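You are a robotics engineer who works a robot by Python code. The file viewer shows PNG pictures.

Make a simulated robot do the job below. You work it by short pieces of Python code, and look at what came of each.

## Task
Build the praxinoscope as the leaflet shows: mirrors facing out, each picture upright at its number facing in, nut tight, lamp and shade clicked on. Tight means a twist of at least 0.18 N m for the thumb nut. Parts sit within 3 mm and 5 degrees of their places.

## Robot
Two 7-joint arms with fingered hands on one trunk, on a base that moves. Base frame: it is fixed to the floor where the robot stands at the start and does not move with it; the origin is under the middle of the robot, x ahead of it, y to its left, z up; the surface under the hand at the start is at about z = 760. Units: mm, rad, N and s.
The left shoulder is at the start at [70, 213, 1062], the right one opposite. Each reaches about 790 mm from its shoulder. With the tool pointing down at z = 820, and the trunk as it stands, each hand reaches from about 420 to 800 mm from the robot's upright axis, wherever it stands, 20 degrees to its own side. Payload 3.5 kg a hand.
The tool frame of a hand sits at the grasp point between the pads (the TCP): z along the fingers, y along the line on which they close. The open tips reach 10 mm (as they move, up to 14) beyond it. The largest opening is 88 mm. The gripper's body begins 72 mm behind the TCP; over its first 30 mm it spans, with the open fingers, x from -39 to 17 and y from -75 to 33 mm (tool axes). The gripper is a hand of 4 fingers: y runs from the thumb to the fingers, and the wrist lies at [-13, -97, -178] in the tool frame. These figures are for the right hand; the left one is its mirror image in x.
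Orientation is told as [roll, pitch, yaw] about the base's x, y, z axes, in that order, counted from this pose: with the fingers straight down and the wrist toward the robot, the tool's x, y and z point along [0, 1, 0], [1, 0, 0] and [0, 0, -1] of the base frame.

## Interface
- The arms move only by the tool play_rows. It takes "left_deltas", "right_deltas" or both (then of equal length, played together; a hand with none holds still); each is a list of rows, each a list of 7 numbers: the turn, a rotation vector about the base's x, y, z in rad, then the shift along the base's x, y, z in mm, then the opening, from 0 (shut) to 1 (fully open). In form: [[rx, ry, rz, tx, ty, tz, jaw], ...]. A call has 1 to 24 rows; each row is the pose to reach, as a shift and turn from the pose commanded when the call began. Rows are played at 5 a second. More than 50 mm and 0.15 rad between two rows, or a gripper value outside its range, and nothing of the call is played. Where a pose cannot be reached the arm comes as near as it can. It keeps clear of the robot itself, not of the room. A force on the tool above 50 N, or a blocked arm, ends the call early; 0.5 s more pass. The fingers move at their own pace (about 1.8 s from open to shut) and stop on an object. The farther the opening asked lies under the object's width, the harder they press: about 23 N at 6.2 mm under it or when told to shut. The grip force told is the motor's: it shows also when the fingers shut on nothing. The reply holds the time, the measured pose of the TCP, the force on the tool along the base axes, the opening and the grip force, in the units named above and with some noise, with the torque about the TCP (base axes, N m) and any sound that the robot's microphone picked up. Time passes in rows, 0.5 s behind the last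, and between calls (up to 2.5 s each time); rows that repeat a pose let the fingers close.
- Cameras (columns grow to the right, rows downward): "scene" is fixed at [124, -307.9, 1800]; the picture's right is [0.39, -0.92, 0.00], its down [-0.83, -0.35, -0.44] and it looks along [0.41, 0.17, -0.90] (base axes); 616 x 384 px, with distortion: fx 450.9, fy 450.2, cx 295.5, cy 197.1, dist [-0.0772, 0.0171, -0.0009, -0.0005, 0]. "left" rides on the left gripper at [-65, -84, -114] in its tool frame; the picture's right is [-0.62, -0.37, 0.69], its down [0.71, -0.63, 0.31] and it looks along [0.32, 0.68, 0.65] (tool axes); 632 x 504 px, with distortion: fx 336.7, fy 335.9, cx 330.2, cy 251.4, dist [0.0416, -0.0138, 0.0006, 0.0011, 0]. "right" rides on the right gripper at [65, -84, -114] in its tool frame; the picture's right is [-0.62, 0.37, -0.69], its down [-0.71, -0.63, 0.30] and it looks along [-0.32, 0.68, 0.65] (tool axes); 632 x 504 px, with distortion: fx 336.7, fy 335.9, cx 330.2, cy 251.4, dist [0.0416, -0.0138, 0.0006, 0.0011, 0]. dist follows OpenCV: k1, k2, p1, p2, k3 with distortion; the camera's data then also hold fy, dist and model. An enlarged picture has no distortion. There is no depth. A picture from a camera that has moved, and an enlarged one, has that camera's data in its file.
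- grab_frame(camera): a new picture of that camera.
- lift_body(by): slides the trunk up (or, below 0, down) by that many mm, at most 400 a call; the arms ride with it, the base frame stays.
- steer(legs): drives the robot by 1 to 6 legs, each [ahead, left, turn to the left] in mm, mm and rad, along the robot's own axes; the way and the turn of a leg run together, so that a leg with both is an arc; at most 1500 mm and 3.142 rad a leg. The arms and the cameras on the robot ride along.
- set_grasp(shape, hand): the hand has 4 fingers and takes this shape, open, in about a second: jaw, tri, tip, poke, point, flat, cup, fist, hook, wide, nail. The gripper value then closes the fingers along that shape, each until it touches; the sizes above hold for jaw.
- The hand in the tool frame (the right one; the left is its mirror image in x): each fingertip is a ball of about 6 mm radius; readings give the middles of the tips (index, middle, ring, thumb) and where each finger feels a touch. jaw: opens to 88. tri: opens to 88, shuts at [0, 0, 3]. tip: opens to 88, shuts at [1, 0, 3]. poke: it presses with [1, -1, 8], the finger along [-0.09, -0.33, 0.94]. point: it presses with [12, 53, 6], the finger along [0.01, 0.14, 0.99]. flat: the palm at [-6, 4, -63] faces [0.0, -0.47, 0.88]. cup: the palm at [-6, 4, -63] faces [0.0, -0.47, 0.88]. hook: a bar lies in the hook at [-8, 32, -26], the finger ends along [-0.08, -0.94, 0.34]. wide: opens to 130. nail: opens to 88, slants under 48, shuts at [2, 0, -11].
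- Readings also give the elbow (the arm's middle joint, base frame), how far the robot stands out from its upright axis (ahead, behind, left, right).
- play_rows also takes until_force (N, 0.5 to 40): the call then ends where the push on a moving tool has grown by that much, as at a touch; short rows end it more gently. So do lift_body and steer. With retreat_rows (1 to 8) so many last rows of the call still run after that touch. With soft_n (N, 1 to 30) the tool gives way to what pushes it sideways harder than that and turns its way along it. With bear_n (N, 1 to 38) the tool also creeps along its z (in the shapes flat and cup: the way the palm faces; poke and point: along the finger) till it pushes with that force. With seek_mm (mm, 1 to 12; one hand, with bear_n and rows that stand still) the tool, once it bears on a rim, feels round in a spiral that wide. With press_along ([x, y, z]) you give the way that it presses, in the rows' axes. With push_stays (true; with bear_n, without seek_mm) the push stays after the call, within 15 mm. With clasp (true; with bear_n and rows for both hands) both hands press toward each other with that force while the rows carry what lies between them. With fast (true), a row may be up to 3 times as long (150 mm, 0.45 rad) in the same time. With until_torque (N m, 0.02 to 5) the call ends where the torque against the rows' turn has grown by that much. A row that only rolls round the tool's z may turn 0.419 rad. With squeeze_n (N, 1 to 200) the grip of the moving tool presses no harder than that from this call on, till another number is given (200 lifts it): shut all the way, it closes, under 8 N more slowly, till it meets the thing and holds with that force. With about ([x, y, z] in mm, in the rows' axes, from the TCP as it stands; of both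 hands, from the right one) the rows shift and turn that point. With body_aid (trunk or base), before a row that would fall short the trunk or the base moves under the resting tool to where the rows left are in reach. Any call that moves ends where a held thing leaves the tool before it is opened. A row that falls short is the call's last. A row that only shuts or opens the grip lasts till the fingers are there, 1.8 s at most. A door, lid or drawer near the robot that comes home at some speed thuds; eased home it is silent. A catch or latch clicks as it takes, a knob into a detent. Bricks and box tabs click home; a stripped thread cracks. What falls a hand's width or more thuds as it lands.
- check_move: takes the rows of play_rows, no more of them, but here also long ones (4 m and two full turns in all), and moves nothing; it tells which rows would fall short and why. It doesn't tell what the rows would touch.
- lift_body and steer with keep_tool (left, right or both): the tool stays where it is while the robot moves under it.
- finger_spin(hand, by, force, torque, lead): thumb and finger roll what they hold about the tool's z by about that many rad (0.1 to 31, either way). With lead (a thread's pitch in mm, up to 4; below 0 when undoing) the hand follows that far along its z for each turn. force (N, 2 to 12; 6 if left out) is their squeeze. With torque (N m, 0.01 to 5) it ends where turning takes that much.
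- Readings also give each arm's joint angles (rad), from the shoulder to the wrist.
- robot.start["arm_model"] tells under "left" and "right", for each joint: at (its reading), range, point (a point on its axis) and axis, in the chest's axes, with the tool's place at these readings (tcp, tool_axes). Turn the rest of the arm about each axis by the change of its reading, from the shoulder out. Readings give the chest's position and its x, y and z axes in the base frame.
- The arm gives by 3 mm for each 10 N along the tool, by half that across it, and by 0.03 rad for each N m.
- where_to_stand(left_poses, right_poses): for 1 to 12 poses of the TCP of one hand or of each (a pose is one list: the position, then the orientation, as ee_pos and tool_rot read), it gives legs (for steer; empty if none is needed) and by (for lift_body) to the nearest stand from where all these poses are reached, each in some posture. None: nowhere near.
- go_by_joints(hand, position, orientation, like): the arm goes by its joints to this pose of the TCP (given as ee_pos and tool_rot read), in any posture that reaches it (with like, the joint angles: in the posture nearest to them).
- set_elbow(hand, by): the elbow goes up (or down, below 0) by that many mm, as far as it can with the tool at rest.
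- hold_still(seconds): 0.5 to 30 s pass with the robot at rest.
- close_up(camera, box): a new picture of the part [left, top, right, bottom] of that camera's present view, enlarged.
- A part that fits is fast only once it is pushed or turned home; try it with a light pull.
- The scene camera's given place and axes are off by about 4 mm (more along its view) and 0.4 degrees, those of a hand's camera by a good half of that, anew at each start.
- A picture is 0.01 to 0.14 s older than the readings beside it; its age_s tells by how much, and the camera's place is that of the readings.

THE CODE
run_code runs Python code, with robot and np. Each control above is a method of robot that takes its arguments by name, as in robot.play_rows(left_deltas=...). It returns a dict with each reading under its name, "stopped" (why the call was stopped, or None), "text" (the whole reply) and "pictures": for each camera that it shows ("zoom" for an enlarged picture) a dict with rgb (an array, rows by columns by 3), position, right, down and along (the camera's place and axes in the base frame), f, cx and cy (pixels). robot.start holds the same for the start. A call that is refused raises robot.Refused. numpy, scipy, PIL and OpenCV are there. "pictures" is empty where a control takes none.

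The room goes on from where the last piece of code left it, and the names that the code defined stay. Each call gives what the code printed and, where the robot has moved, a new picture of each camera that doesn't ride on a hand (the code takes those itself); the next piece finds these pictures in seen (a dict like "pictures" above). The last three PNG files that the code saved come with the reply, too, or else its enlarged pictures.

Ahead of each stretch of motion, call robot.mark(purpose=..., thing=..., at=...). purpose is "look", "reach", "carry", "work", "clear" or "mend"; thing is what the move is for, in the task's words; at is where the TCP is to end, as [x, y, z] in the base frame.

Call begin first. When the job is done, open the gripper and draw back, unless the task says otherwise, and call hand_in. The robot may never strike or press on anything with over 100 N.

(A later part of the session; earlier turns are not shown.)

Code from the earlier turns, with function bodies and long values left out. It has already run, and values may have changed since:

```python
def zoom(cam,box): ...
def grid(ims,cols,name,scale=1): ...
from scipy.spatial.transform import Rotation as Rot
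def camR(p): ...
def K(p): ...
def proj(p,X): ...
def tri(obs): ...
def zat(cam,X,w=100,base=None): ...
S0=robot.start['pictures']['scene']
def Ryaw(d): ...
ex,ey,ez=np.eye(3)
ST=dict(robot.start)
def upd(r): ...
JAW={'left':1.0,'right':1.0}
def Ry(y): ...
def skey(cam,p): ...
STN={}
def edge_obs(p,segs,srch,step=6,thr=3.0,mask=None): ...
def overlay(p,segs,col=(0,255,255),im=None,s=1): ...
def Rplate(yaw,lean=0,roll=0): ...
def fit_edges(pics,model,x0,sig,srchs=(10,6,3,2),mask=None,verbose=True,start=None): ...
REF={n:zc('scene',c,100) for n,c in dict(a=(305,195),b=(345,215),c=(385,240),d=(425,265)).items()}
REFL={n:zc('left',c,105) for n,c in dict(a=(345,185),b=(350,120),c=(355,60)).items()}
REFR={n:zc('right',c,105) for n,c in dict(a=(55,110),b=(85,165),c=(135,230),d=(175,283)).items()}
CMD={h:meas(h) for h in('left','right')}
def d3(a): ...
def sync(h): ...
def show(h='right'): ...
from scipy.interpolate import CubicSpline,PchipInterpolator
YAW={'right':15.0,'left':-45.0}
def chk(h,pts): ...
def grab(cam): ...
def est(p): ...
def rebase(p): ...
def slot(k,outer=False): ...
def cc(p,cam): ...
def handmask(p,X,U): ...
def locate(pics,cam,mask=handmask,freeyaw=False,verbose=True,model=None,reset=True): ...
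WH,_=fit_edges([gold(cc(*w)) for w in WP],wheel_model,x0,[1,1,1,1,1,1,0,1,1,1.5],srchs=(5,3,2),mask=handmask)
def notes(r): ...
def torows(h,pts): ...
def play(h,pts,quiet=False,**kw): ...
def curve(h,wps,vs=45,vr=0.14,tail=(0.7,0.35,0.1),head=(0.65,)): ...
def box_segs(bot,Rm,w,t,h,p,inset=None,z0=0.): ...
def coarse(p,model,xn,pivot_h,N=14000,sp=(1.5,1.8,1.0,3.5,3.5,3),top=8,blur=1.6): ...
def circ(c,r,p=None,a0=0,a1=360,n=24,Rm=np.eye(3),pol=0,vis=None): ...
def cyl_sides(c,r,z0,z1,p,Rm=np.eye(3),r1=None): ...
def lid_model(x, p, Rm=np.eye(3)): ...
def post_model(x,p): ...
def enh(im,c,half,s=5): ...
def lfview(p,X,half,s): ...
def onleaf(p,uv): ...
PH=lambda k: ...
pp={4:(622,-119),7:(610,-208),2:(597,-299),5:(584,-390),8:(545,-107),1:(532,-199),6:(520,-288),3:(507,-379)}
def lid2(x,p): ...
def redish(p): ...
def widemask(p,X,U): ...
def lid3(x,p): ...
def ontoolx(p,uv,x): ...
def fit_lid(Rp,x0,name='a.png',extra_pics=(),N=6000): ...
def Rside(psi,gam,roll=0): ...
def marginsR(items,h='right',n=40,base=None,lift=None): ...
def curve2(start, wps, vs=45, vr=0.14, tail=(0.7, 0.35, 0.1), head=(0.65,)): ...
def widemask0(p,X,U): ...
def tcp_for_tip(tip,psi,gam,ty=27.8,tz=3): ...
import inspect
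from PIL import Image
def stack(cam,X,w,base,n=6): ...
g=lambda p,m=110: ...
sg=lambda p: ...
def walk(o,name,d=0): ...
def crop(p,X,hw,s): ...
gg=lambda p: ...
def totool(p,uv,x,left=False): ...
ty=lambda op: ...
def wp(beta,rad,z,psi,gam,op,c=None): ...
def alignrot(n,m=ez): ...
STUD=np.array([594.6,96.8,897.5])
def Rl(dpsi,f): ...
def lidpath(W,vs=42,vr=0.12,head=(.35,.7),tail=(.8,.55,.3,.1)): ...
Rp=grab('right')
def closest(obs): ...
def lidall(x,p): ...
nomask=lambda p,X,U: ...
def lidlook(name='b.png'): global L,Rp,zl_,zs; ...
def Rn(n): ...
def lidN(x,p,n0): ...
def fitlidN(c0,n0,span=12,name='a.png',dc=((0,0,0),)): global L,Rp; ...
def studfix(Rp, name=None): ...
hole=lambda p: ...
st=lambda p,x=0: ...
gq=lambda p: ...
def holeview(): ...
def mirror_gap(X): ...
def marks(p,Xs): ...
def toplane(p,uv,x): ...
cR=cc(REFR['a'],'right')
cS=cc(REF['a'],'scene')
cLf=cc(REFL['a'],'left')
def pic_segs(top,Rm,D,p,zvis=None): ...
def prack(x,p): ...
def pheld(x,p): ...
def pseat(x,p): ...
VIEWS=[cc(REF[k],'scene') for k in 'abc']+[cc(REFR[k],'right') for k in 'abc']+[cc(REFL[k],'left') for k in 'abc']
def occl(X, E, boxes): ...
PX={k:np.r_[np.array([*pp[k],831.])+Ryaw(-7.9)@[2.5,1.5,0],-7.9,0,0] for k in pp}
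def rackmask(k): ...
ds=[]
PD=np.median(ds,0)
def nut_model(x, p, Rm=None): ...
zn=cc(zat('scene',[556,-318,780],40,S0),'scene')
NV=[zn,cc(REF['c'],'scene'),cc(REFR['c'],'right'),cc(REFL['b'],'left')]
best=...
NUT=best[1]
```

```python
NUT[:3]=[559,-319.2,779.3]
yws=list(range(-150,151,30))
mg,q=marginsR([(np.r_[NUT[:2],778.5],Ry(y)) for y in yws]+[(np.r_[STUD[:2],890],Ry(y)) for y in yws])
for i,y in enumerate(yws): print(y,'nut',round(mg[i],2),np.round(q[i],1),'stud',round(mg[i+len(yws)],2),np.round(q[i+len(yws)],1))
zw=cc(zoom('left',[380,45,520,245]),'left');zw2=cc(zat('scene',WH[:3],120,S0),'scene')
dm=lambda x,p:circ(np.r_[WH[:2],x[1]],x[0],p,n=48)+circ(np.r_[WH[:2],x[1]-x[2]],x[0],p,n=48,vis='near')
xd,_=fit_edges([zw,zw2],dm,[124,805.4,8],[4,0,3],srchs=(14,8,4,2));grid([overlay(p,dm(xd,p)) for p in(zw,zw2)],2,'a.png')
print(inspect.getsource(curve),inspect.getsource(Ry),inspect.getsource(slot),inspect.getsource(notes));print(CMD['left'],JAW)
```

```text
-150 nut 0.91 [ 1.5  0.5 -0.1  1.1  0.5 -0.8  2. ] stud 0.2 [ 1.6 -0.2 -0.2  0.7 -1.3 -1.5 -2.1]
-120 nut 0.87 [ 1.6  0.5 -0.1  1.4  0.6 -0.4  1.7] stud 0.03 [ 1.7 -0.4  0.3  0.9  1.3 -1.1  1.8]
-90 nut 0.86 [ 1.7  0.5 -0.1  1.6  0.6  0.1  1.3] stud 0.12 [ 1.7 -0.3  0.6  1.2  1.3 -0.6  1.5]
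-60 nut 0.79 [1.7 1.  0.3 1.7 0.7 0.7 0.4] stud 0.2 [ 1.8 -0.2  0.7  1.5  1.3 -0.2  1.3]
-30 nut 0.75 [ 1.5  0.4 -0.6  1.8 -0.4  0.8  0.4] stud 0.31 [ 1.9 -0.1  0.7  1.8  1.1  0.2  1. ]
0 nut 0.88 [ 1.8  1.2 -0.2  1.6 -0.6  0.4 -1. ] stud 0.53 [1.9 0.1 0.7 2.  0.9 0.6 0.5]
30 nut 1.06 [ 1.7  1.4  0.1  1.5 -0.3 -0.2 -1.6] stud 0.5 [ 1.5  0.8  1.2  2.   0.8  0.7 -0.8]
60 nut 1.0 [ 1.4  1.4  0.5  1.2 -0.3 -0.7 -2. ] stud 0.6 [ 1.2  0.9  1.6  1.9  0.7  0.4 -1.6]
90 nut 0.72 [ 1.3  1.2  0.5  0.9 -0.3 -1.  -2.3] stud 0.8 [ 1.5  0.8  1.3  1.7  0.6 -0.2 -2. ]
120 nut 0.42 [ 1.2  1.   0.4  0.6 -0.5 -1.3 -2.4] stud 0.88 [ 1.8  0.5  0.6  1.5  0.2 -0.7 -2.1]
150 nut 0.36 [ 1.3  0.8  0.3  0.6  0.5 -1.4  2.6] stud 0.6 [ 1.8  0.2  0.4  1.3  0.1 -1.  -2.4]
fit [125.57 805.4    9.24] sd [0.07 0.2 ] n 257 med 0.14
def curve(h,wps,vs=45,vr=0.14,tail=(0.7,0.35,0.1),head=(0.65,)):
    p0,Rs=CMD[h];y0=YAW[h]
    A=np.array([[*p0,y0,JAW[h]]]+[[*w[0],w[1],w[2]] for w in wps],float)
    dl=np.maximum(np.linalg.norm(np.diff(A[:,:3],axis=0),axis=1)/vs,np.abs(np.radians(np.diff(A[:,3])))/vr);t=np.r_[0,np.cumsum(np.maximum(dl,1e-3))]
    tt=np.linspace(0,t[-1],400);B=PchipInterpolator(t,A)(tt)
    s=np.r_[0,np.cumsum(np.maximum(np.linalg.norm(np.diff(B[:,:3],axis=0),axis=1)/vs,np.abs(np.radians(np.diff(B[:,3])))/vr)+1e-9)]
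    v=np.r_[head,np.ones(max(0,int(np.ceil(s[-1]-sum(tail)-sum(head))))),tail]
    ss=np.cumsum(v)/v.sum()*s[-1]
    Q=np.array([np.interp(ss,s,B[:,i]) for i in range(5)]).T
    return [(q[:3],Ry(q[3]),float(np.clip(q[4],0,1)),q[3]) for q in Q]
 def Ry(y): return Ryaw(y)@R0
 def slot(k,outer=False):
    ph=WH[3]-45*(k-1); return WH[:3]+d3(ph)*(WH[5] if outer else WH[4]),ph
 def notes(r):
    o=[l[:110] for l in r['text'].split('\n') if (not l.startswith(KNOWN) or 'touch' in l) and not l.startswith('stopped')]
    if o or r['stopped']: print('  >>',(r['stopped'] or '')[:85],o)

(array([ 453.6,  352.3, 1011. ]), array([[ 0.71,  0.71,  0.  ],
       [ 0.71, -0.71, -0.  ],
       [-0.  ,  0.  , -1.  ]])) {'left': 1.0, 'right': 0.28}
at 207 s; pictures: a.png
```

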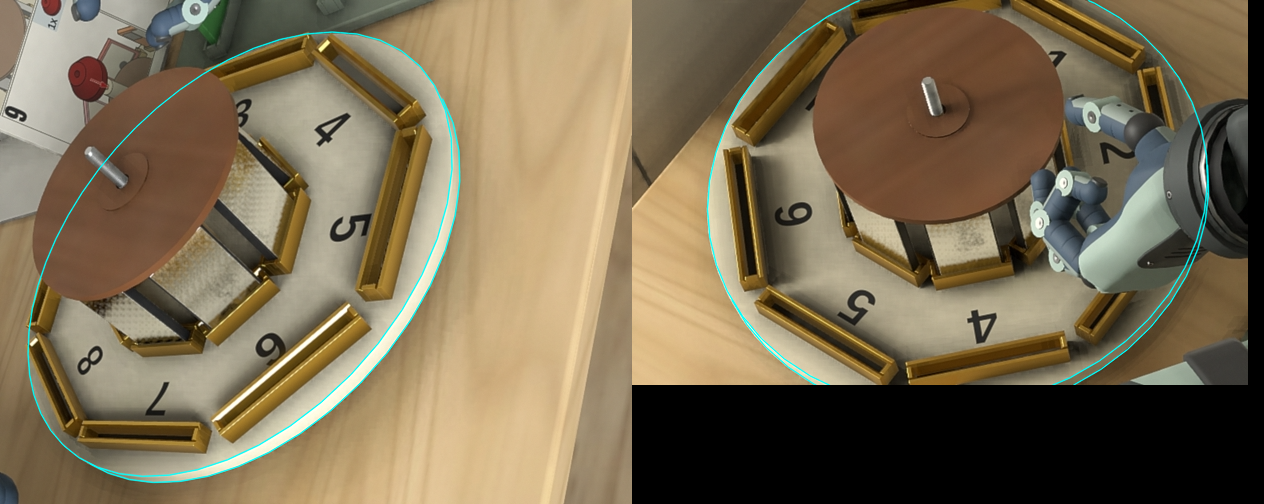

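```python
from scipy.spatial.transform import Slerp
LFn=np.r_[-d3(-9.3)[:2]*np.cos(np.radians(30)),np.sin(np.radians(30))];LFp=np.array([697,-19,768.])
def leafgap(X): return (np.array(X)-LFp)@LFn if -470<X[1]<20 else 999
def boxgap(X,c,Rm,hs_): return np.linalg.norm(np.maximum(np.abs(Rm.T@(X-c))-hs_,0))
def handballs(op,shape='tip'):
    y=6.3+44*op;B=[]
    def fing(x0,x1,pip,dip,tip):
        P_=[np.array(v,float) for v in((x0,25,-62),((x0+x1)/2,*pip),(x1,*dip),(x1,*tip))]
        for a_,b_,r_ in zip(P_[:-1],P_[1:],(8.5,7.5,6.5)):
            for f in(0,.33,.66,1): B.append((a_+(b_-a_)*f,r_))
    fing(11,6,(np.interp(op,[0,.3,.6,1],[30,38,41,36]),-31),(y+np.interp(op,[0,.5,1],[11,9,-6]),-10),(y,3))
    if shape=='tip': fing(-9,-7,(18,-31),(-4,-34),(-6,-48))
    else: fing(-9,-7,(np.interp(op,[0,.3,.6,1],[32,39,44,42]),-29),(y+np.interp(op,[0,.5,1],[12,10,5]),-7.5),(y,3))
    fing(-29,-21.5,(18,-32),(-4,-35),(-6,-48))
    T_=[np.array(v,float) for v in((0,-y,2),(0,-y-np.interp(op,[0,.3,1],[10,8.5,0]),-16.5),(2,-np.interp(op,[0,.3,1],[27,31,42]),-42),(0,-35,-75))]
    for a_,b_,r_ in zip(T_[:-1],T_[1:],(7,10,18)):
        for f in(0,.33,.66,1): B.append((a_+(b_-a_)*f,r_))
    for x_ in(-29,7):
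        for y_ in(-65,-20,23): B.append((np.array([x_,y_,-82.]),10))
    B+=[(np.array([65,-84,-114.]),25),(np.array([-13,-97,-178.]),45)]
    return B
LAMP=np.array([583,-211,769.])
def obstacles(skip=()):
    O={('pic',k):(x[:3]-Rplate(*x[3:6])[:,2]*30.5,Rplate(*x[3:6]),np.array([2.6,35,30.5])) for k,x in PX.items()}
    return {k:v for k,v in O.items() if k not in skip}
def cylgap(X,c,r,z0,z1): return np.hypot(max(np.linalg.norm(X[:2]-c[:2])-r,0),max(z0-X[2],X[2]-z1,0))
CYL={'lamp':(LAMP,12,769,832),'lid':(STUD,60,805,873),'stud':(STUD,3,870,899),'shade':(np.array([527.5,-466.5]),31,769,797)}
def gaps(pts,shape='tip',skip=(),mirror=False):
    res={}
    for p_,R_,op,*_ in pts:
        for b_,r_ in handballs(op,shape):
            X=p_+R_@(b_*[-1,1,1] if mirror else b_);g={'leaf':leafgap(X)}
            for k,o in obstacles(skip).items(): g[k]=boxgap(X,*o)
            for k,o in CYL.items():
                if k not in skip: g[k]=cylgap(X,*o)
            for k,v in g.items(): res[k]=min(res.get(k,1e9),v-r_)
    return {k:round(float(v),1) for k,v in sorted(res.items(),key=lambda t:t[1]) if v<25}
def spath(h,wps,vs=45,vr=0.14,tail=(0.7,0.35,0.1),head=(0.65,),yaw=None):
    # free orientations: wps (p,R,jaw); turns are blended as rotation vectors from the start
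    p0,Rs=CMD[h];A=np.array([[*p0,0,0,0,JAW[h]]]+[[*w[0],*Rot.from_matrix(w[1]@Rs.T).as_rotvec(),w[2]] for w in wps],float)
    ln=lambda B:np.maximum(np.linalg.norm(np.diff(B[:,:3],axis=0),axis=1)/vs,np.linalg.norm(np.diff(B[:,3:6],axis=0),axis=1)/vr)
    t=np.r_[0,np.cumsum(np.maximum(ln(A),1e-3))];B=PchipInterpolator(t,A)(np.linspace(0,t[-1],400));s=np.r_[0,np.cumsum(ln(B)+1e-9)]
    v=np.r_[head,np.ones(max(0,int(np.ceil(s[-1]-sum(tail)-sum(head))))),tail];ss=np.cumsum(v)/v.sum()*s[-1]
    Q=np.array([np.interp(ss,s,B[:,i]) for i in range(7)]).T
    return [(q[:3],Rot.from_rotvec(q[3:6]).as_matrix()@Rs,float(np.clip(q[6],0,1)),YAW[h] if yaw is None else yaw) for q in Q]
rebase(Rp);p0,Rs=CMD['right'];Rg=Ry(-90);rv=Rot.from_matrix(Rg@Rs.T).as_rotvec();print(np.degrees(rv))
pts=spath('right',[((572,-130,900),Rot.from_rotvec(rv*.45).as_matrix()@Rs,.5),(np.r_[NUT[:2],848],Rg,.9)],yaw=-90)
print(len(pts),chk('right',pts),gaps(pts,'tri'))
for yw in(-98,-90,-82): print(yw,gaps([(np.r_[NUT[:2],z],Ry(yw),op) for z,op in[(848,1),(830,.85),(810,.65),(795,.5),(778.5,.45)]]))
```

```text
[-77.05  -5.67  53.97]
14 every row is in reach {('pic', 5): 19.4}
-98 {('pic', 3): 6.1, ('pic', 6): 6.3, ('pic', 2): 14.3, ('pic', 5): 15.8, ('pic', 1): 24.7}
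-90 {('pic', 3): 6.9, ('pic', 6): 8.8, ('pic', 5): 11.8, ('pic', 2): 16.8}
-82 {('pic', 5): 6.7, ('pic', 6): 9.1, ('pic', 3): 9.7, ('pic', 2): 13.3}
at 207 s; pictures: scene
```

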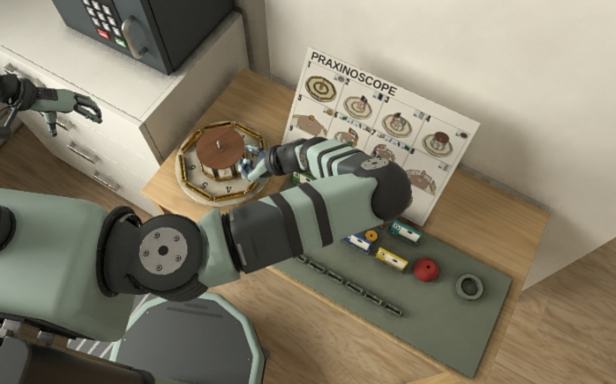

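```python
Rg=Ry(-97);rv=Rot.from_matrix(Rg@Rs.T).as_rotvec()
pts=spath('right',[((572,-130,898),Rot.from_rotvec(rv*.45).as_matrix()@Rs,.55),(np.r_[NUT[:2],846],Rg,1.)],yaw=-97)
print(len(pts),chk('right',pts),gaps(pts,'tri'))
robot.mark(purpose='reach',thing='thumb nut',at=[559.,-319.,779.])
r=play('right',pts)
r=upd(robot.set_grasp(shape='tip',hand='right'));JAW['right']=1.;show('right');print(ST['right_fingertips'])
Rp=grab('right');zr=zat('right',NUT[:3],90,Rp);grid([Rp['rgb'],overlay(cc(zr,'right'),nut_model(NUT,cc(zr,'right')))],2,'b.png')
```

```text
14 every row is in reach {('pic', 5): 23.4}
right t 210.0 pos [560.4, -319.1, 848.4] rot [ -0.11   0.29 -97.17] F [0.2, 0.1, 0.7] T [0.02, 0.0, -0.01] w 80.9 gf 0.0 q [1.929, 0.857, 0.223, 1.717, 1.07, 0.168, 1.161]
right t 210.9 pos [560.3, -319.0, 848.4] rot [ -0.11   0.29 -97.17] F [-0.3, -0.2, -0.2] T [0.01, -0.01, -0.02] w 83.4 gf 0.1 q [1.93, 0.857, 0.223, 1.719, 1.07, 0.168, 1.162]
[[0.0, 50.1, 1.7], [-8.4, -3.2, -38.3], [-21.0, -5.6, -46.3], [1.0, -49.5, 0.8]]
at 211 s; pictures: scene, b.png
```

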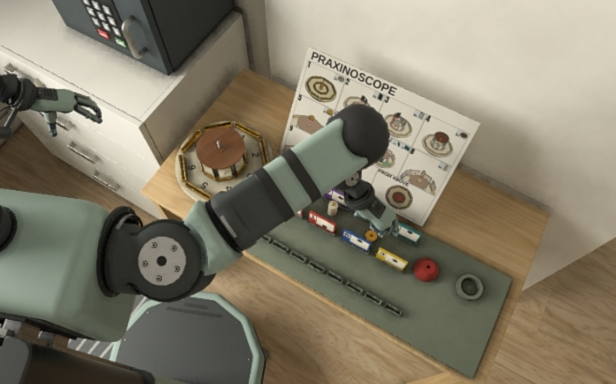

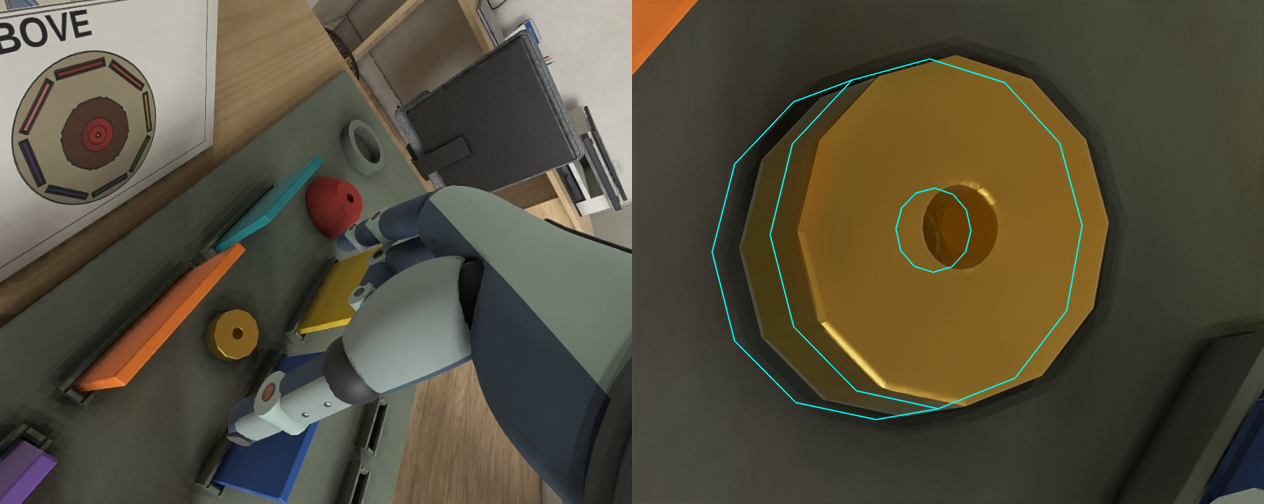

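```python
zr=cc(zat('right',NUT[:3],110,Rp),'right');NV2=[zr,zn,cc(REF['c'],'scene'),cc(REFR['c'],'right'),cc(REFL['b'],'left')]
def rackmask(k,m=1.0):
    bx=[(x[:3]-ez*30,Rplate(*x[3:6]),np.array([2.5+m,35+m,30+m])) for j,x in PX.items() if j!=k]
    return lambda p,X,U:occl(X,p['position'],bx)
x0=NUT.copy();x0[:3]=[557.3,-319,781.3]
NUT,sd=fit_edges(NV2,nut_model,x0,[2,2,2,3,.5,2,.3],srchs=(16,10,5,3,2),mask=rackmask(0,.3))
grid([overlay(p,nut_model(NUT,p)) for p in NV2],3,'a.png');tp,tR=est(Rp);print(tp,tR.T@(NUT[:3]-tp))
```

```text
fit [ 558.03 -319.7   781.66    2.88   14.09   10.      3.39] sd [0.04 0.04 0.09 0.37 0.02 0.08 0.03] n 248 med 0.08
[ 560.13 -320.88  846.97] [-2.26 -0.59 65.31]
at 211 s; pictures: a.png
```

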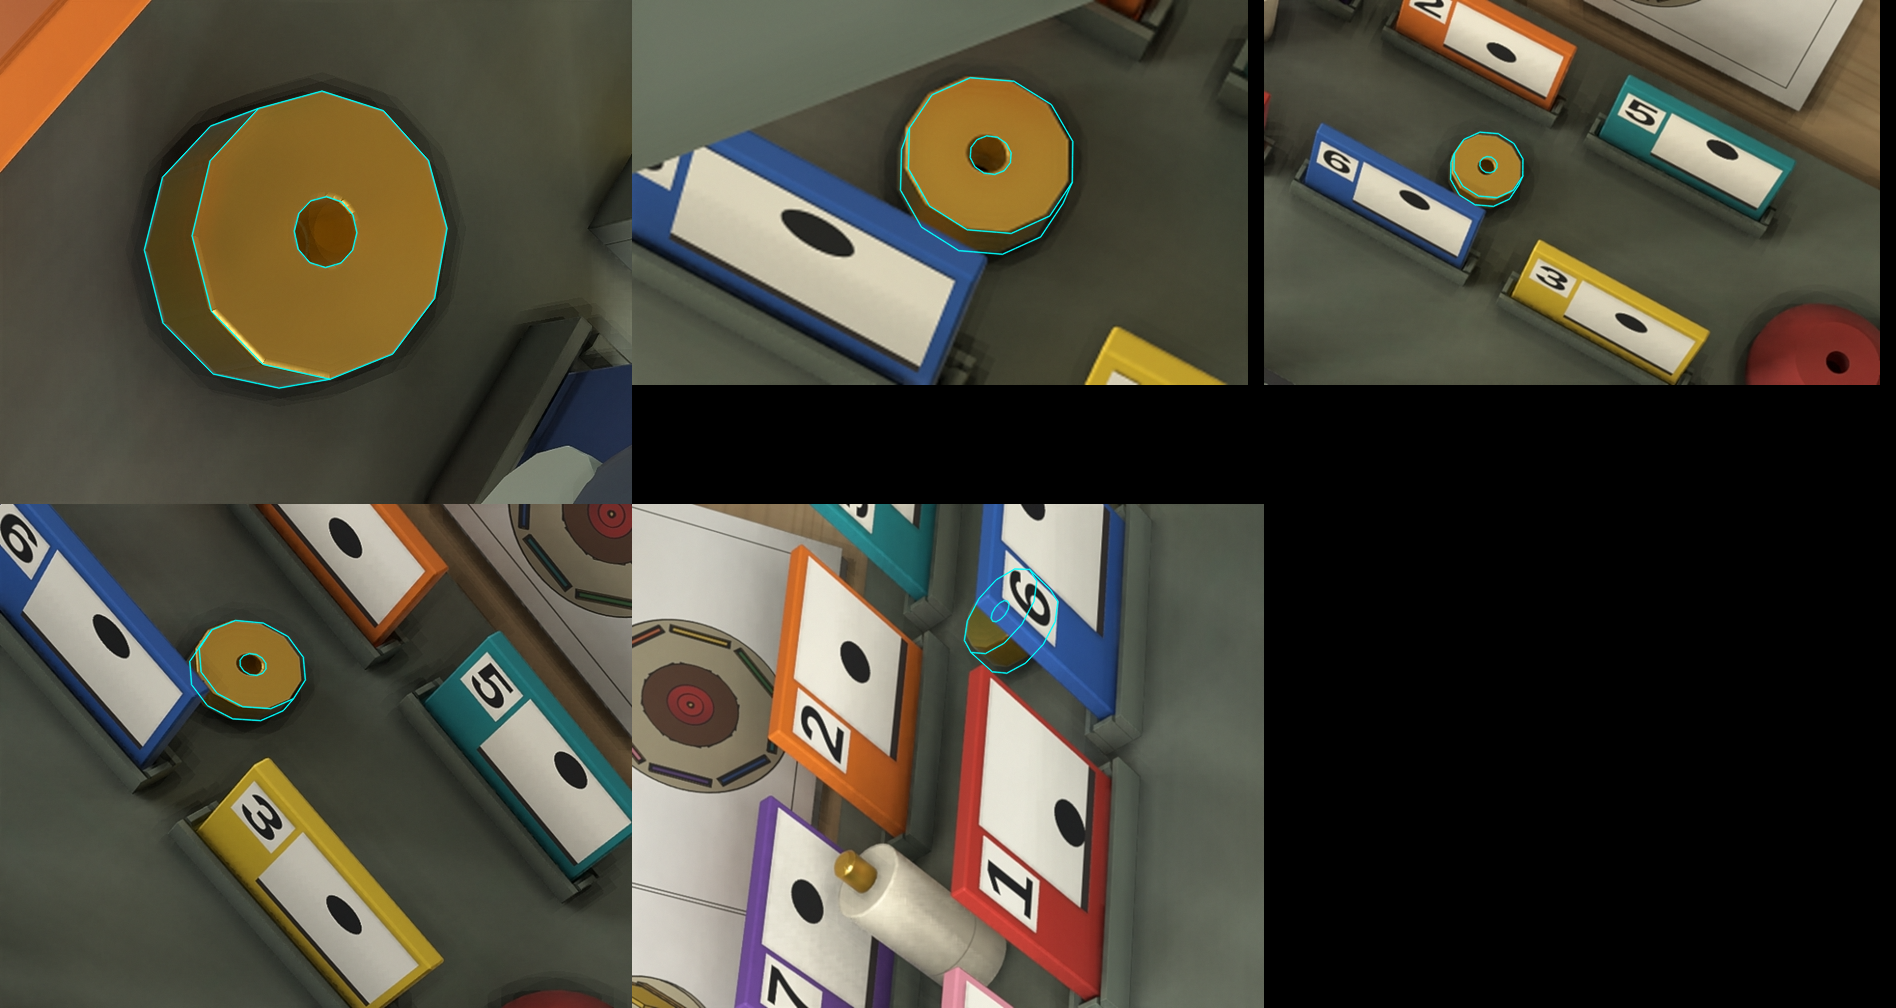

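```python
rebase(Rp);Rg=Ry(-98);G=np.r_[NUT[:2],781.]+Rg@[-.7,.6,0]
pts=curve('right',[(np.r_[G[:2],812],-98,.6),(G,-98,.42)],vs=13,tail=(.7,.4,.15),head=(.5,))
print(len(pts),gaps(pts))
robot.mark(purpose='reach',thing='thumb nut',at=[float(v) for v in G])
r=play('right',pts+[(G,Rg,0.,-98)],squeeze_n=8);print(ST['right_fingertips'])
Rp=grab('right');zr=cc(zat('right',NUT[:3],150,Rp),'right');tp,tR=est(Rp);print(tp)
grid([Rp['rgb'],overlay(zr,nut_model(NUT,zr))],2,'b.png')
```

```text
8 {('pic', 3): 4.2, ('pic', 6): 5.3, ('pic', 2): 15.9, ('pic', 5): 17.4}
  >>  ['right_touch: [[0.4, 13.3, 3.1], -, -, [-0.9, -13.8, 2.1]]']
right t 214.4 pos [556.4, -319.7, 781.7] rot [  0.    -0.11 -97.75] F [0.5, 0.3, 0.3] T [0.0, 0.0, 0.0] w 22.3 gf 8.0 q [1.649, 0.775, 0.288, 1.543, 0.944, 0.164, 1.21]
[[0.5, 16.6, 2.8], [-6.3, -3.2, -44.1], [-21.1, -5.6, -49.8], [0.4, -18.9, 1.9]]
[ 556.47 -319.72  782.36]
at 214 s; pictures: scene, b.png
```

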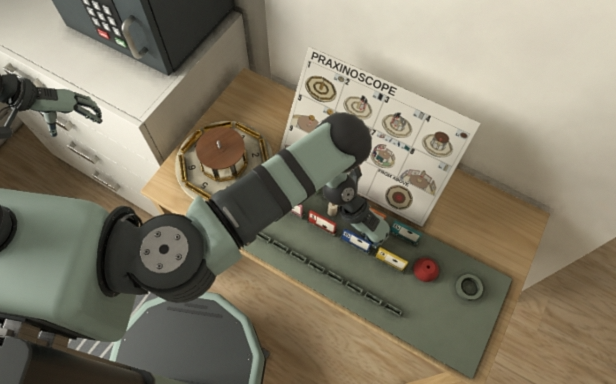

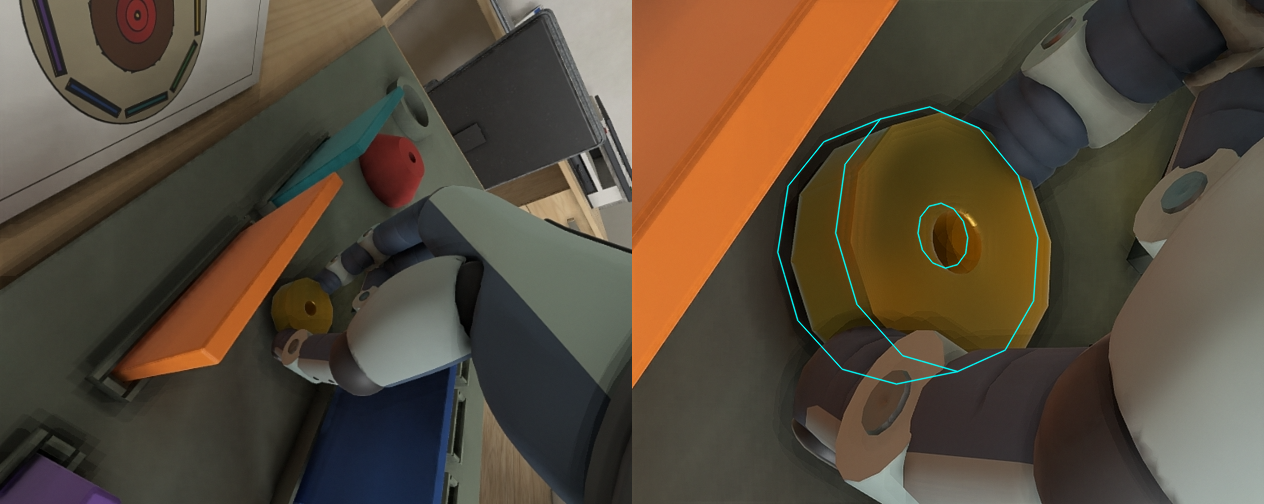

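```python
def play2(Lp,Rp_,**kw):
    n=max(len(Lp),len(Rp_));Lp=list(Lp)+[Lp[-1]]*(n-len(Lp));Rp_=list(Rp_)+[Rp_[-1]]*(n-len(Rp_))
    k=int(np.ceil(n/24));m=int(np.ceil(n/k))
    for i in range(0,n,m):
        a,b=Lp[i:i+m],Rp_[i:i+m];r=upd(robot.play_rows(left_deltas=torows('left',a),right_deltas=torows('right',b),**kw));JAW['left']=a[-1][2];JAW['right']=b[-1][2]
        if r['stopped']: sync('left');sync('right');break
        for h,q in(('left',a),('right',b)): CMD[h]=(np.array(q[-1][0],float),q[-1][1]);YAW[h]=q[-1][3]
    notes(r);show('left');show('right');return r
def lefthold(back=0):
    ph=WH[3]-225;o=d3(ph);c_,s_=np.cos(np.radians(18)),np.sin(np.radians(18));z=-ez*c_-o*s_;y=-o*c_+ez*s_;R_=np.c_[np.cross(y,z),y,z]
    return np.r_[WH[:2],807.4]+o*112.8-z*(2.5+back)-R_[:,0]*4,R_,ph-180+360
rebase(Rp);p0,Rs=CMD['right'];JAW['right']=0.
ptsR=curve('right',[(p0+[0,0,50],-98,0),(p0+[2,25,95],-88,0),((575,-120,930),-35,0),((592,70,928),22,0),((*STUD[:2],914),30,0)],head=(.3,.6),tail=(.7,.4,.12))
pL,RL,yL=lefthold(22)
ptsL=spath('left',[(lefthold(75)[0],RL,.55),(pL,RL,.45)],vs=22,yaw=yL)
ptsL=[(CMD['left'][0],CMD['left'][1],1.,-45)]*(len(ptsR)-len(ptsL))+ptsL
print(len(ptsR),chk('right',ptsR),gaps(ptsR[:6]),gaps(ptsR[6:]));print(chk('left',ptsL),gaps(ptsL+[(lefthold(0)[0],RL,.45)],'tri',mirror=True),pL,yL)
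print(np.round([p[0] for p in ptsR[:8]]))
print(robot.check_move(left_deltas=torows('left',ptsL[-24:]),right_deltas=torows('right',ptsR[-24:]))['text'][:300])
```

```text
21 every row is in reach {('pic', 6): 4.4, ('pic', 3): 7.5, ('pic', 2): 17.2, ('pic', 5): 19.7} {'stud': 6.4}
every row is in reach {'lid': 13.6} [521.26 191.88 830.7 ] -54.28374379926561
[[ 556. -320.  795.]
 [ 556. -320.  821.]
 [ 557. -310.  860.]
 [ 559. -290.  881.]
 [ 561. -267.  894.]
 [ 563. -243.  905.]
 [ 566. -217.  914.]
 [ 568. -191.  922.]]
every row is in reach
left fingertips at the last pose, as now bent (base frame): [[544.0, 150.0, 844.0], [556.0, 157.0, 843.0], [567.0, 166.0, 846.0], [493.0, 229.0, 814.0]]
right fingertips at the last pose, as now bent (base frame): [[609.0, 106.0, 910.0], [596.0, 90.0, 957.0], [600.0, 77.0, 963.
at 214 s; pictures: scene
```

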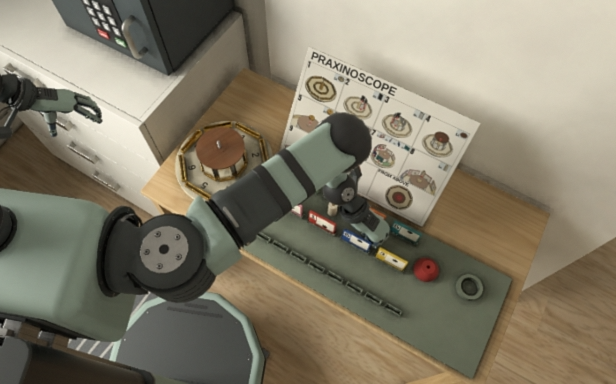

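```python
robot.mark(purpose='carry',thing='thumb nut',at=[594.6,96.8,914.])
r=play2(ptsL,ptsR);print(ST['right_fingertips'])
Rp=grab('right');L=grab('left')
zl_=zat('left',[594.6,96.8,895],130,L);zr=zat('right',[594.6,96.8,895],200,Rp)
grid([L['rgb'],zl_['rgb'],Rp['rgb'],zr['rgb']],2,'b.png')
```

```text
>>  ['right_touch: [[-0.3, 13.4, 2.2], -, -, [-0.1, -14.0, 1.8]]']
left t 219.1 pos [521.3, 190.1, 831.1] rot [  0.   -17.93 -54.09] F [0.3, -0.7, 0.8] T [-0.03, 0.01, -0.03] w 39.3 gf 0.1 q [1.529, 0.344, 0.557, 1.756, -0.428, 0.209, -1.672]
right t 219.1 pos [595.7, 97.2, 914.3] rot [-0.34  0.11 30.19] F [-1.2, 0.5, -0.8] T [0.02, 0.0, 0.03] w 21.9 gf 8.0 q [1.995, 0.452, 0.602, 2.098, 0.454, 0.6, -0.473]
[[0.5, 16.6, 2.8], [-7.2, -1.2, -50.1], [-21.1, -4.2, -54.6], [0.4, -18.9, 1.9]]
at 219 s; pictures: scene, b.png
```

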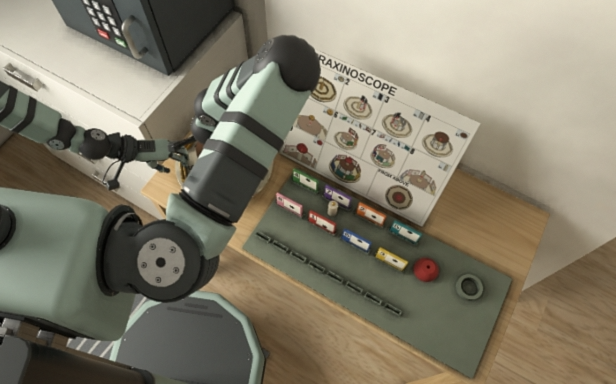

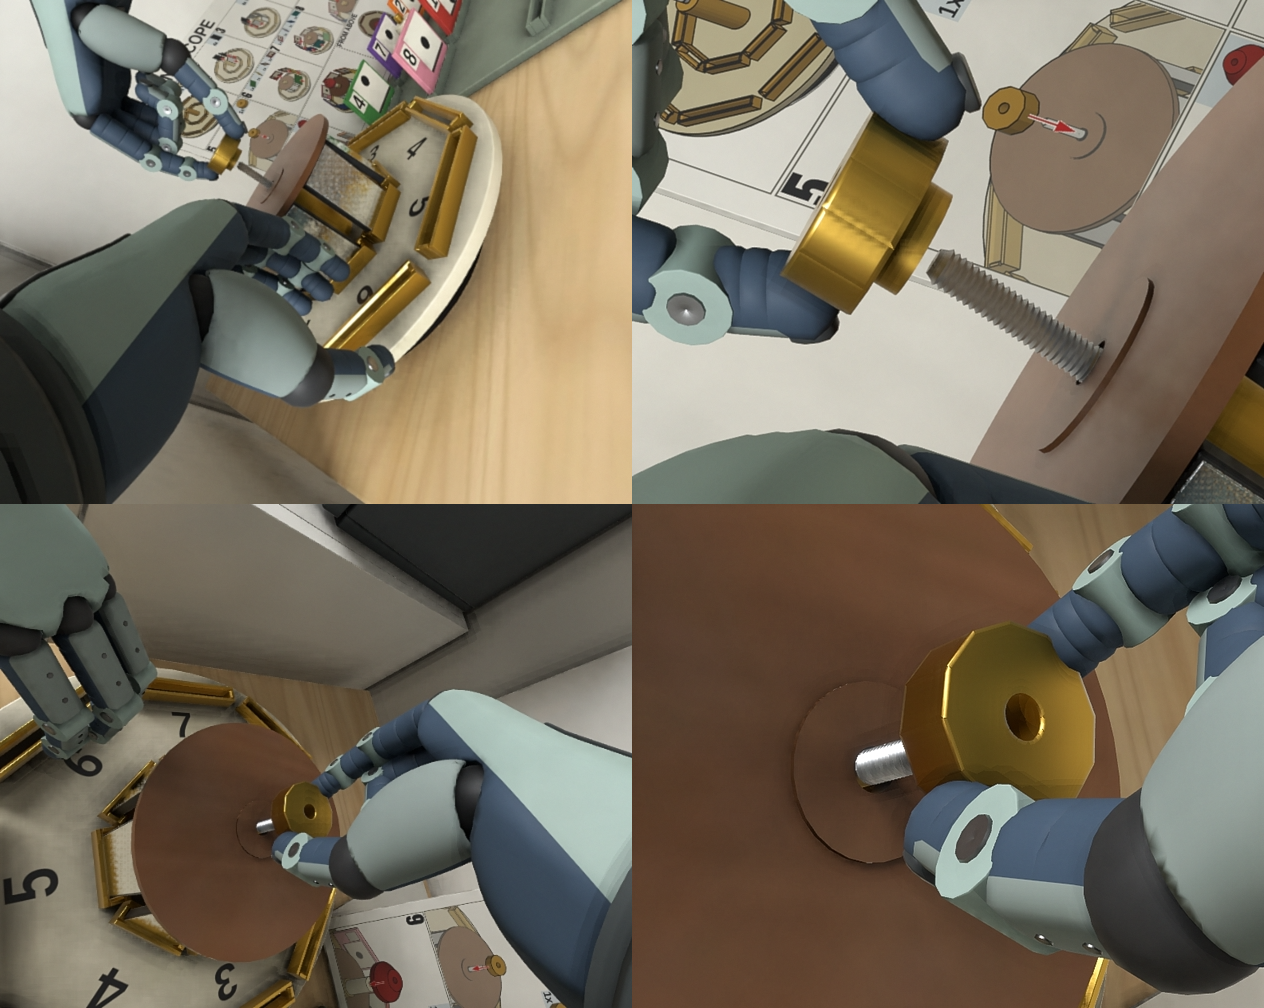

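```python
def nut2(x,p):
    Rm=Rplate(0,x[4],x[5]);z=Rm[:,2];c=x[:3];up=(p['position']-c)@z>30
    col=cyl_sides(c,x[6],-10.3,-x[7]+.4,p,Rm)+circ(c-z*x[7],x[6],p,n=16,Rm=Rm,vis='near')
    return nut_model([*c,x[3],14.09,10.,3.39],p,Rm)+[None if up else s for s in col]
def studm(x,p):
    c=np.r_[x[:2],0];hi=p['position'][2]>960
    return cyl_sides(c,2.9 if hi else 2.75,874,880 if hi else 895,p)+[None if hi else s for s in circ(c+ez*x[2],2.1,p,n=8,vis='far')]
def fixall(box=(330,80,520,330)):
    global L,Rp
    L=grab('left');Rp=grab('right')
    xl_=locate([zoom('left',box)],'left',mask=nomask,freeyaw=True,verbose=False);xr_=locate([zoom('right',[0,130,340,504])],'right',mask=handmask,freeyaw=True,verbose=False);print('stations',xl_,xr_)
fixall()
a=cc(zat('left',[594.6,96.8,893],110,L),'left');b=cc(zat('right',[594.6,96.8,898],190,Rp),'right')
sx,_=fit_edges([a,b],studm,[594.6,96.8,898.3],[1,1,1],srchs=(8,4,2))
tp,tR=est(Rp);best=None
fm=lambda p,X,U:((U[:,1]>275)&(U[:,0]>270)) if p['cam']=='right' else np.zeros(len(U),bool)
for yw in(0,10,20):
    x,_=fit_edges([a,b],nut2,[*(tp+tR@[.5,-.7,.7]),yw,0,0,8,13],[2,2,2,8,3,3,1,1],srchs=(14,8,4,2),mask=fm,verbose=False);sc=sum(q[4] for p in(a,b) for q in edge_obs(p,nut2(x,p),1.5,mask=fm))
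    if best is None or sc>best[0]: best=(sc,x)
xn=best[1];print(best,'in hand',tR.T@(xn[:3]-tp),'bottom',xn[:3]-Rplate(0,*xn[4:6])[:,2]*xn[7]-sx)
grid([overlay(p,nut2(xn,p)+studm(sx,p)) for p in(a,b)],2,'a.png')
def estL(p):
    q=cc(p,'left');Rm=np.array([[-0.62,-0.37,0.69],[0.71,-0.63,0.31],[0.32,0.68,0.65]]);U,_,Vt=np.linalg.svd(Rm);Rt=camR(p).T@(U@Vt);tp=p['position']-Rt@[-65,-84,-114.]
    w=STN.get(skey('left',p),np.zeros(6));return tp+w[:3],Rt
print('left tcp',estL(L)[0],CMD['left'][0])
zf=cc(zoom('left',[280,225,420,400]),'left');tl,Rl_=estL(L);Image.fromarray(marks(zf,[tl+Rl_@np.array(f) for f in ST['left_fingertips']])).save('b.png')
```

```text
stations [ 0.89 -1.47 -0.12  0.04 -0.07 -0.04 -0.2 ] [-1.25  0.13 -0.24 -0.02  0.09 -0.    0.13]
fit [595.27  96.36 898.58] sd [0.25 0.17 0.1 ] n 23 med 0.18
(np.float32(110.343864), array([592.62,  97.71, 914.58,  12.21,   0.59,  -2.1 ,   7.98,  13.45])) in hand [ 1.15 -0.95 -0.91] bottom [-2.79  0.86  2.56]
left tcp [521.25 191.61 831.04] [521.26 191.88 830.7 ]
at 219 s; pictures: a.png, b.png
```

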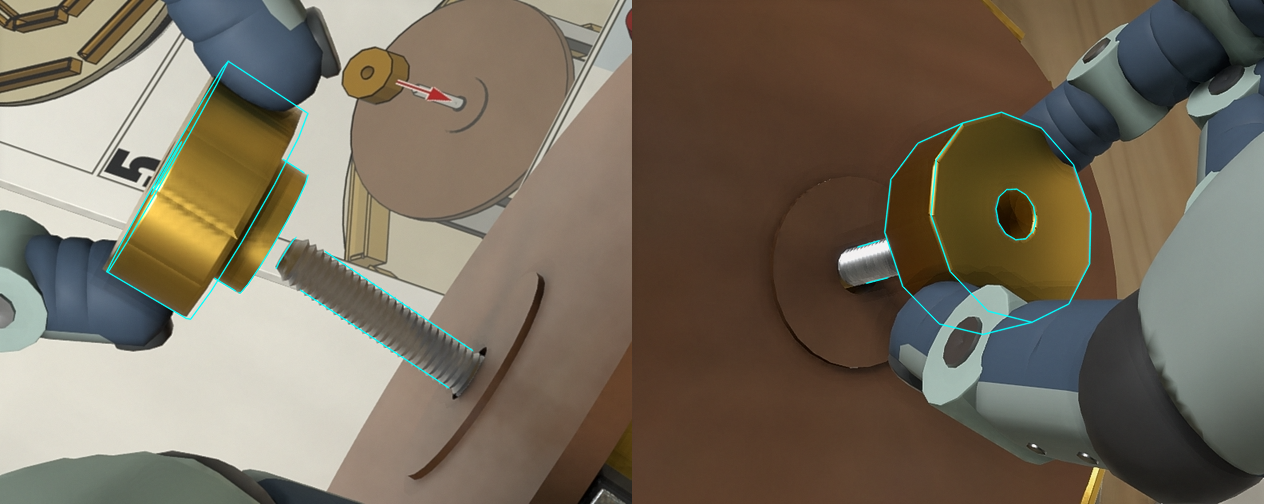

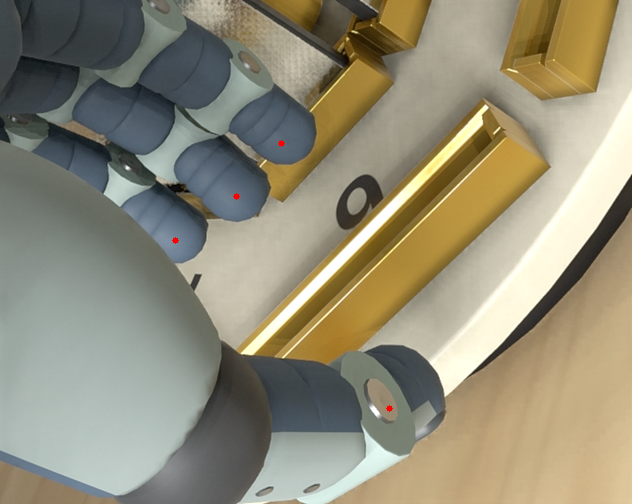

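```python
def fitnut(x0,sx0,w=(90,170),name='a.png',sr=(8,4,2)):
    a=cc(zat('left',[*STUD[:2],x0[2]-14],w[0],L),'left');b=cc(zat('right',[*STUD[:2],x0[2]-14],w[1],Rp),'right')
    tp,tR=est(Rp);th=proj(b,[tp+tR@np.array(q) for q in([0,-19,2],[0,-27,-16],[0,-30,-40])]);sc_=b['f']/165
    def fm(p,X,U):
        if p['cam']!='right': return np.zeros(len(U),bool)
        return np.min([np.linalg.norm(U-(th[i]+(th[i+1]-th[i])*f),axis=1) for i in(0,1) for f in np.linspace(0,1,5)],0)<10*sc_
    sx,_=fit_edges([a,b],studm,sx0,[1,1,1],srchs=(8,4,2),mask=fm,verbose=False)
    best=None
    for dz in(0,.8,-.8):
      for dy in(0,10,-10):
        x,_=fit_edges([a,b],nut2,x0+np.array([0,0,dz,dy,0,0,0,0]),[1.5,1.5,1,8,3,3,0,.5],srchs=sr,mask=fm,verbose=False);sc=sum(q[4] for p in(a,b) for q in edge_obs(p,nut2(x,p),1.2,mask=fm))
        if best is None or sc>best[0]: best=(sc,x)
    xn=best[1];bot=xn[:3]-Rplate(0,*xn[4:6])[:,2]*xn[7]
    print(round(best[0]),xn,'stud',sx,'in hand',tR.T@(xn[:3]-tp),'bottom-stud',bot-sx,'stud in hand',tR.T@(sx-tp))
    grid([overlay(p,nut2(xn,p)+studm(sx,p)) for p in(a,b)],2,name);return xn,sx,bot
xn[6]=8.;xn[7]=14;xn[2]+=.5
xn,sx,bot=fitnut(xn,sx)
```

```text
179 [592.16  97.76 915.15  17.55   0.57  -2.41   8.    13.98] stud [595.43  96.33 898.61] in hand [ 1.42 -1.33 -1.47] bottom-stud [-3.41  0.84  2.58] stud in hand [-1.42  0.86 15.07]
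at 219 s; pictures: a.png
```

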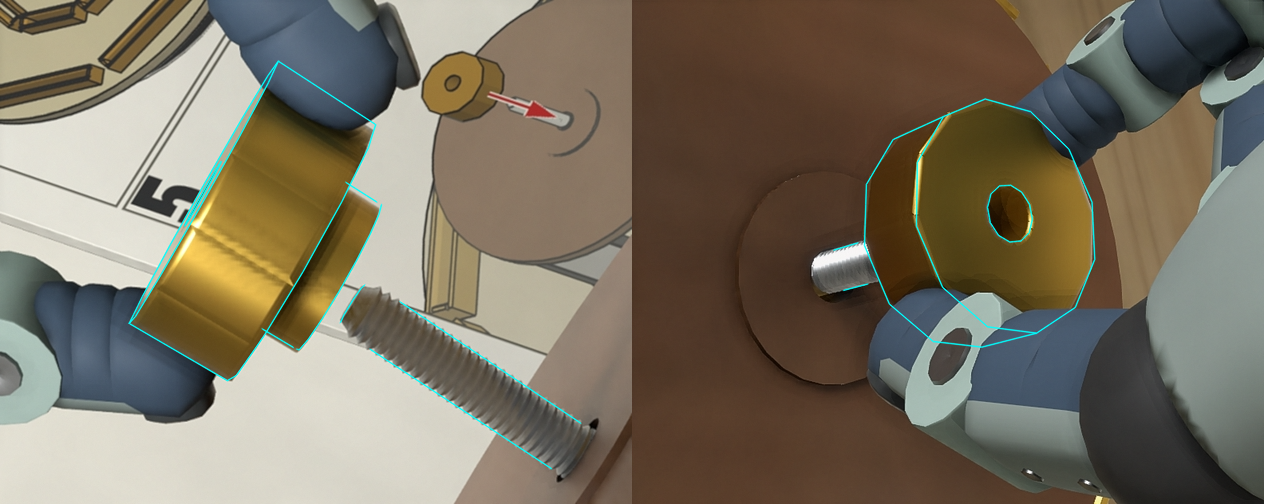

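```python
rebase(Rp);tp,tR=CMD['right'];CMD['left']=(estL(L)[0],CMD['left'][1])
rc=alignrot(Rplate(0,*xn[4:6])[:,2]);R_=Rot.from_rotvec(rc*.9).as_matrix()@tR;vb=tR.T@(bot-tp)
tgt=sx+[-.15,.05,1.6];pr=tgt-R_@vb
ptsR=[(tp+(pr-tp)*f,Rot.from_rotvec(rc*.9*f).as_matrix()@tR,0.,30) for f in(.4,.8,1)]
ptsL=[(lefthold(b_)[0],RL,op,yL) for b_,op in[(16,.45),(8,.45),(2.5,.45),(0,.45),(0,0.)]]
robot.mark(purpose='reach',thing='wheel of the base (hold it still)',at=[float(v) for v in ptsL[-1][0]])
r=play2(ptsL,ptsR,squeeze_n=8);print(ST['left_fingertips'])
fixall();xn0=xn.copy();xn0[:3]=tgt+[0,0,14];xn0[4:6]=0;xn,sx,bot=fitnut(xn0,sx)
Image.fromarray(L['rgb']).save('l.png')
```

```text
>>  ['left_touch: [[-5.2, 12.3, 1.9], [9.4, 11.9, 1.8], [23.1, 12.5, -0.2], [0.0, -12.6, 4.3]]', 'right_touch: [[-0.4, 12.8, 2.5], -, -, [0.5, -13.6, 1.9]]']
left t 222.7 pos [525.5, 185.8, 809.4] rot [  0.   -17.93 -54.09] F [1.9, -3.2, 0.4] T [0.05, 0.04, 0.01] w 20.3 gf 7.9 q [1.464, 0.307, 0.559, 1.669, -0.445, 0.192, -1.669]
right t 222.7 pos [599.3, 96.7, 912.0] rot [ 1.55 -1.49 29.74] F [-0.1, 0.1, -1.5] T [0.0, -0.02, 0.0] w 21.9 gf 7.5 q [1.983, 0.49, 0.588, 2.1, 0.386, 0.625, -0.525]
[[-4.9, 14.7, 3.1], [8.9, 16.0, 3.3], [22.0, 17.2, 0.2], [-0.9, -16.6, 2.0]]
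stations [ 0.2  -0.49 -0.51  0.05 -0.07 -0.02 -0.14] [-0.63 -0.62  0.79  0.02 -0.02 -0.02  0.14]
99 [595.03  97.08 914.01  19.22  -0.14   0.28   8.    13.95] stud [595.77  95.9  898.87] in hand [ 1.21 -0.51 -1.28] bottom-stud [-0.71  1.25  1.19] stud in hand [-0.62 -0.86 13.81]
at 223 s; pictures: scene, a.png, l.png
```

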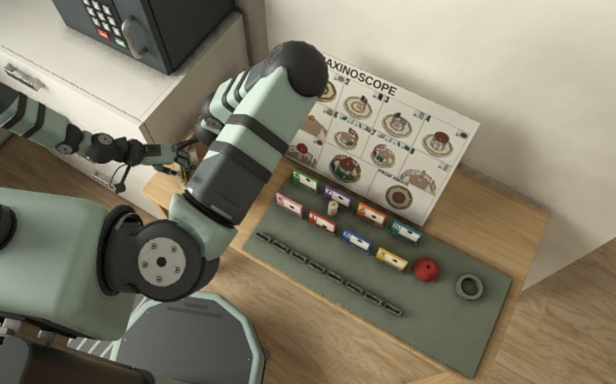

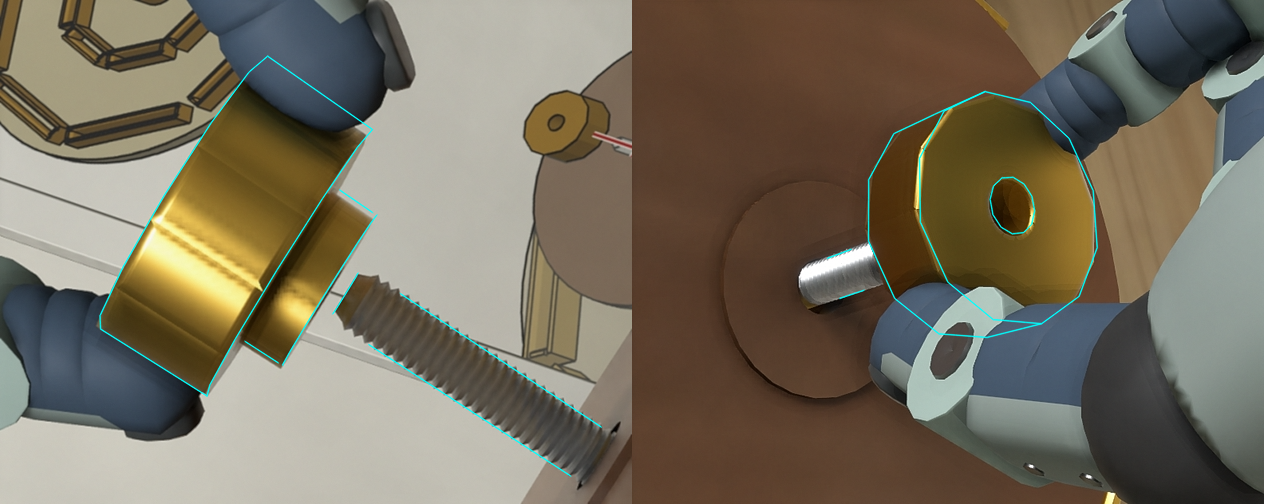

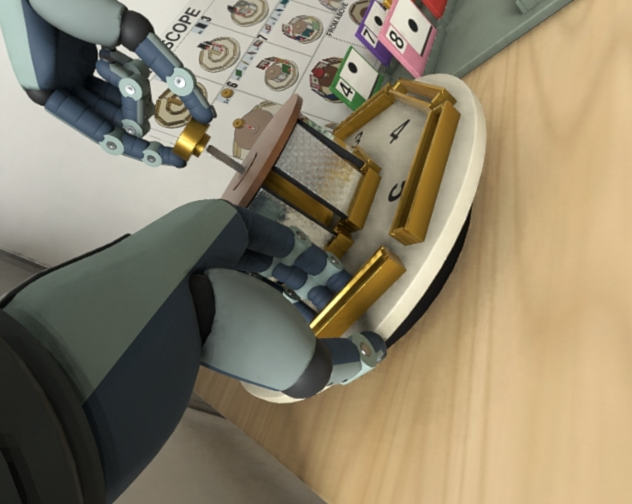

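```python
b=cc(zat('right',[*STUD[:2],877],60,Rp),'right');g_=dict(b,rgb=(np.clip(b['rgb']/255.,0,1)**0.5*255).astype(np.uint8))
im=overlay(g_,cyl_sides(np.r_[sx[:2],0],3,872.7,890,b));im=overlay(g_,cyl_sides(np.r_[STUD[:2],0],3,872.7,890,b),col=(255,0,0),im=im)
im=overlay(g_,cyl_sides(np.r_[bot[:2],0],3,872.7,890,b),col=(0,255,0),im=im)
grid([g_['rgb'],im],2,'b.png')
```

```text
at 223 s; pictures: b.png
```

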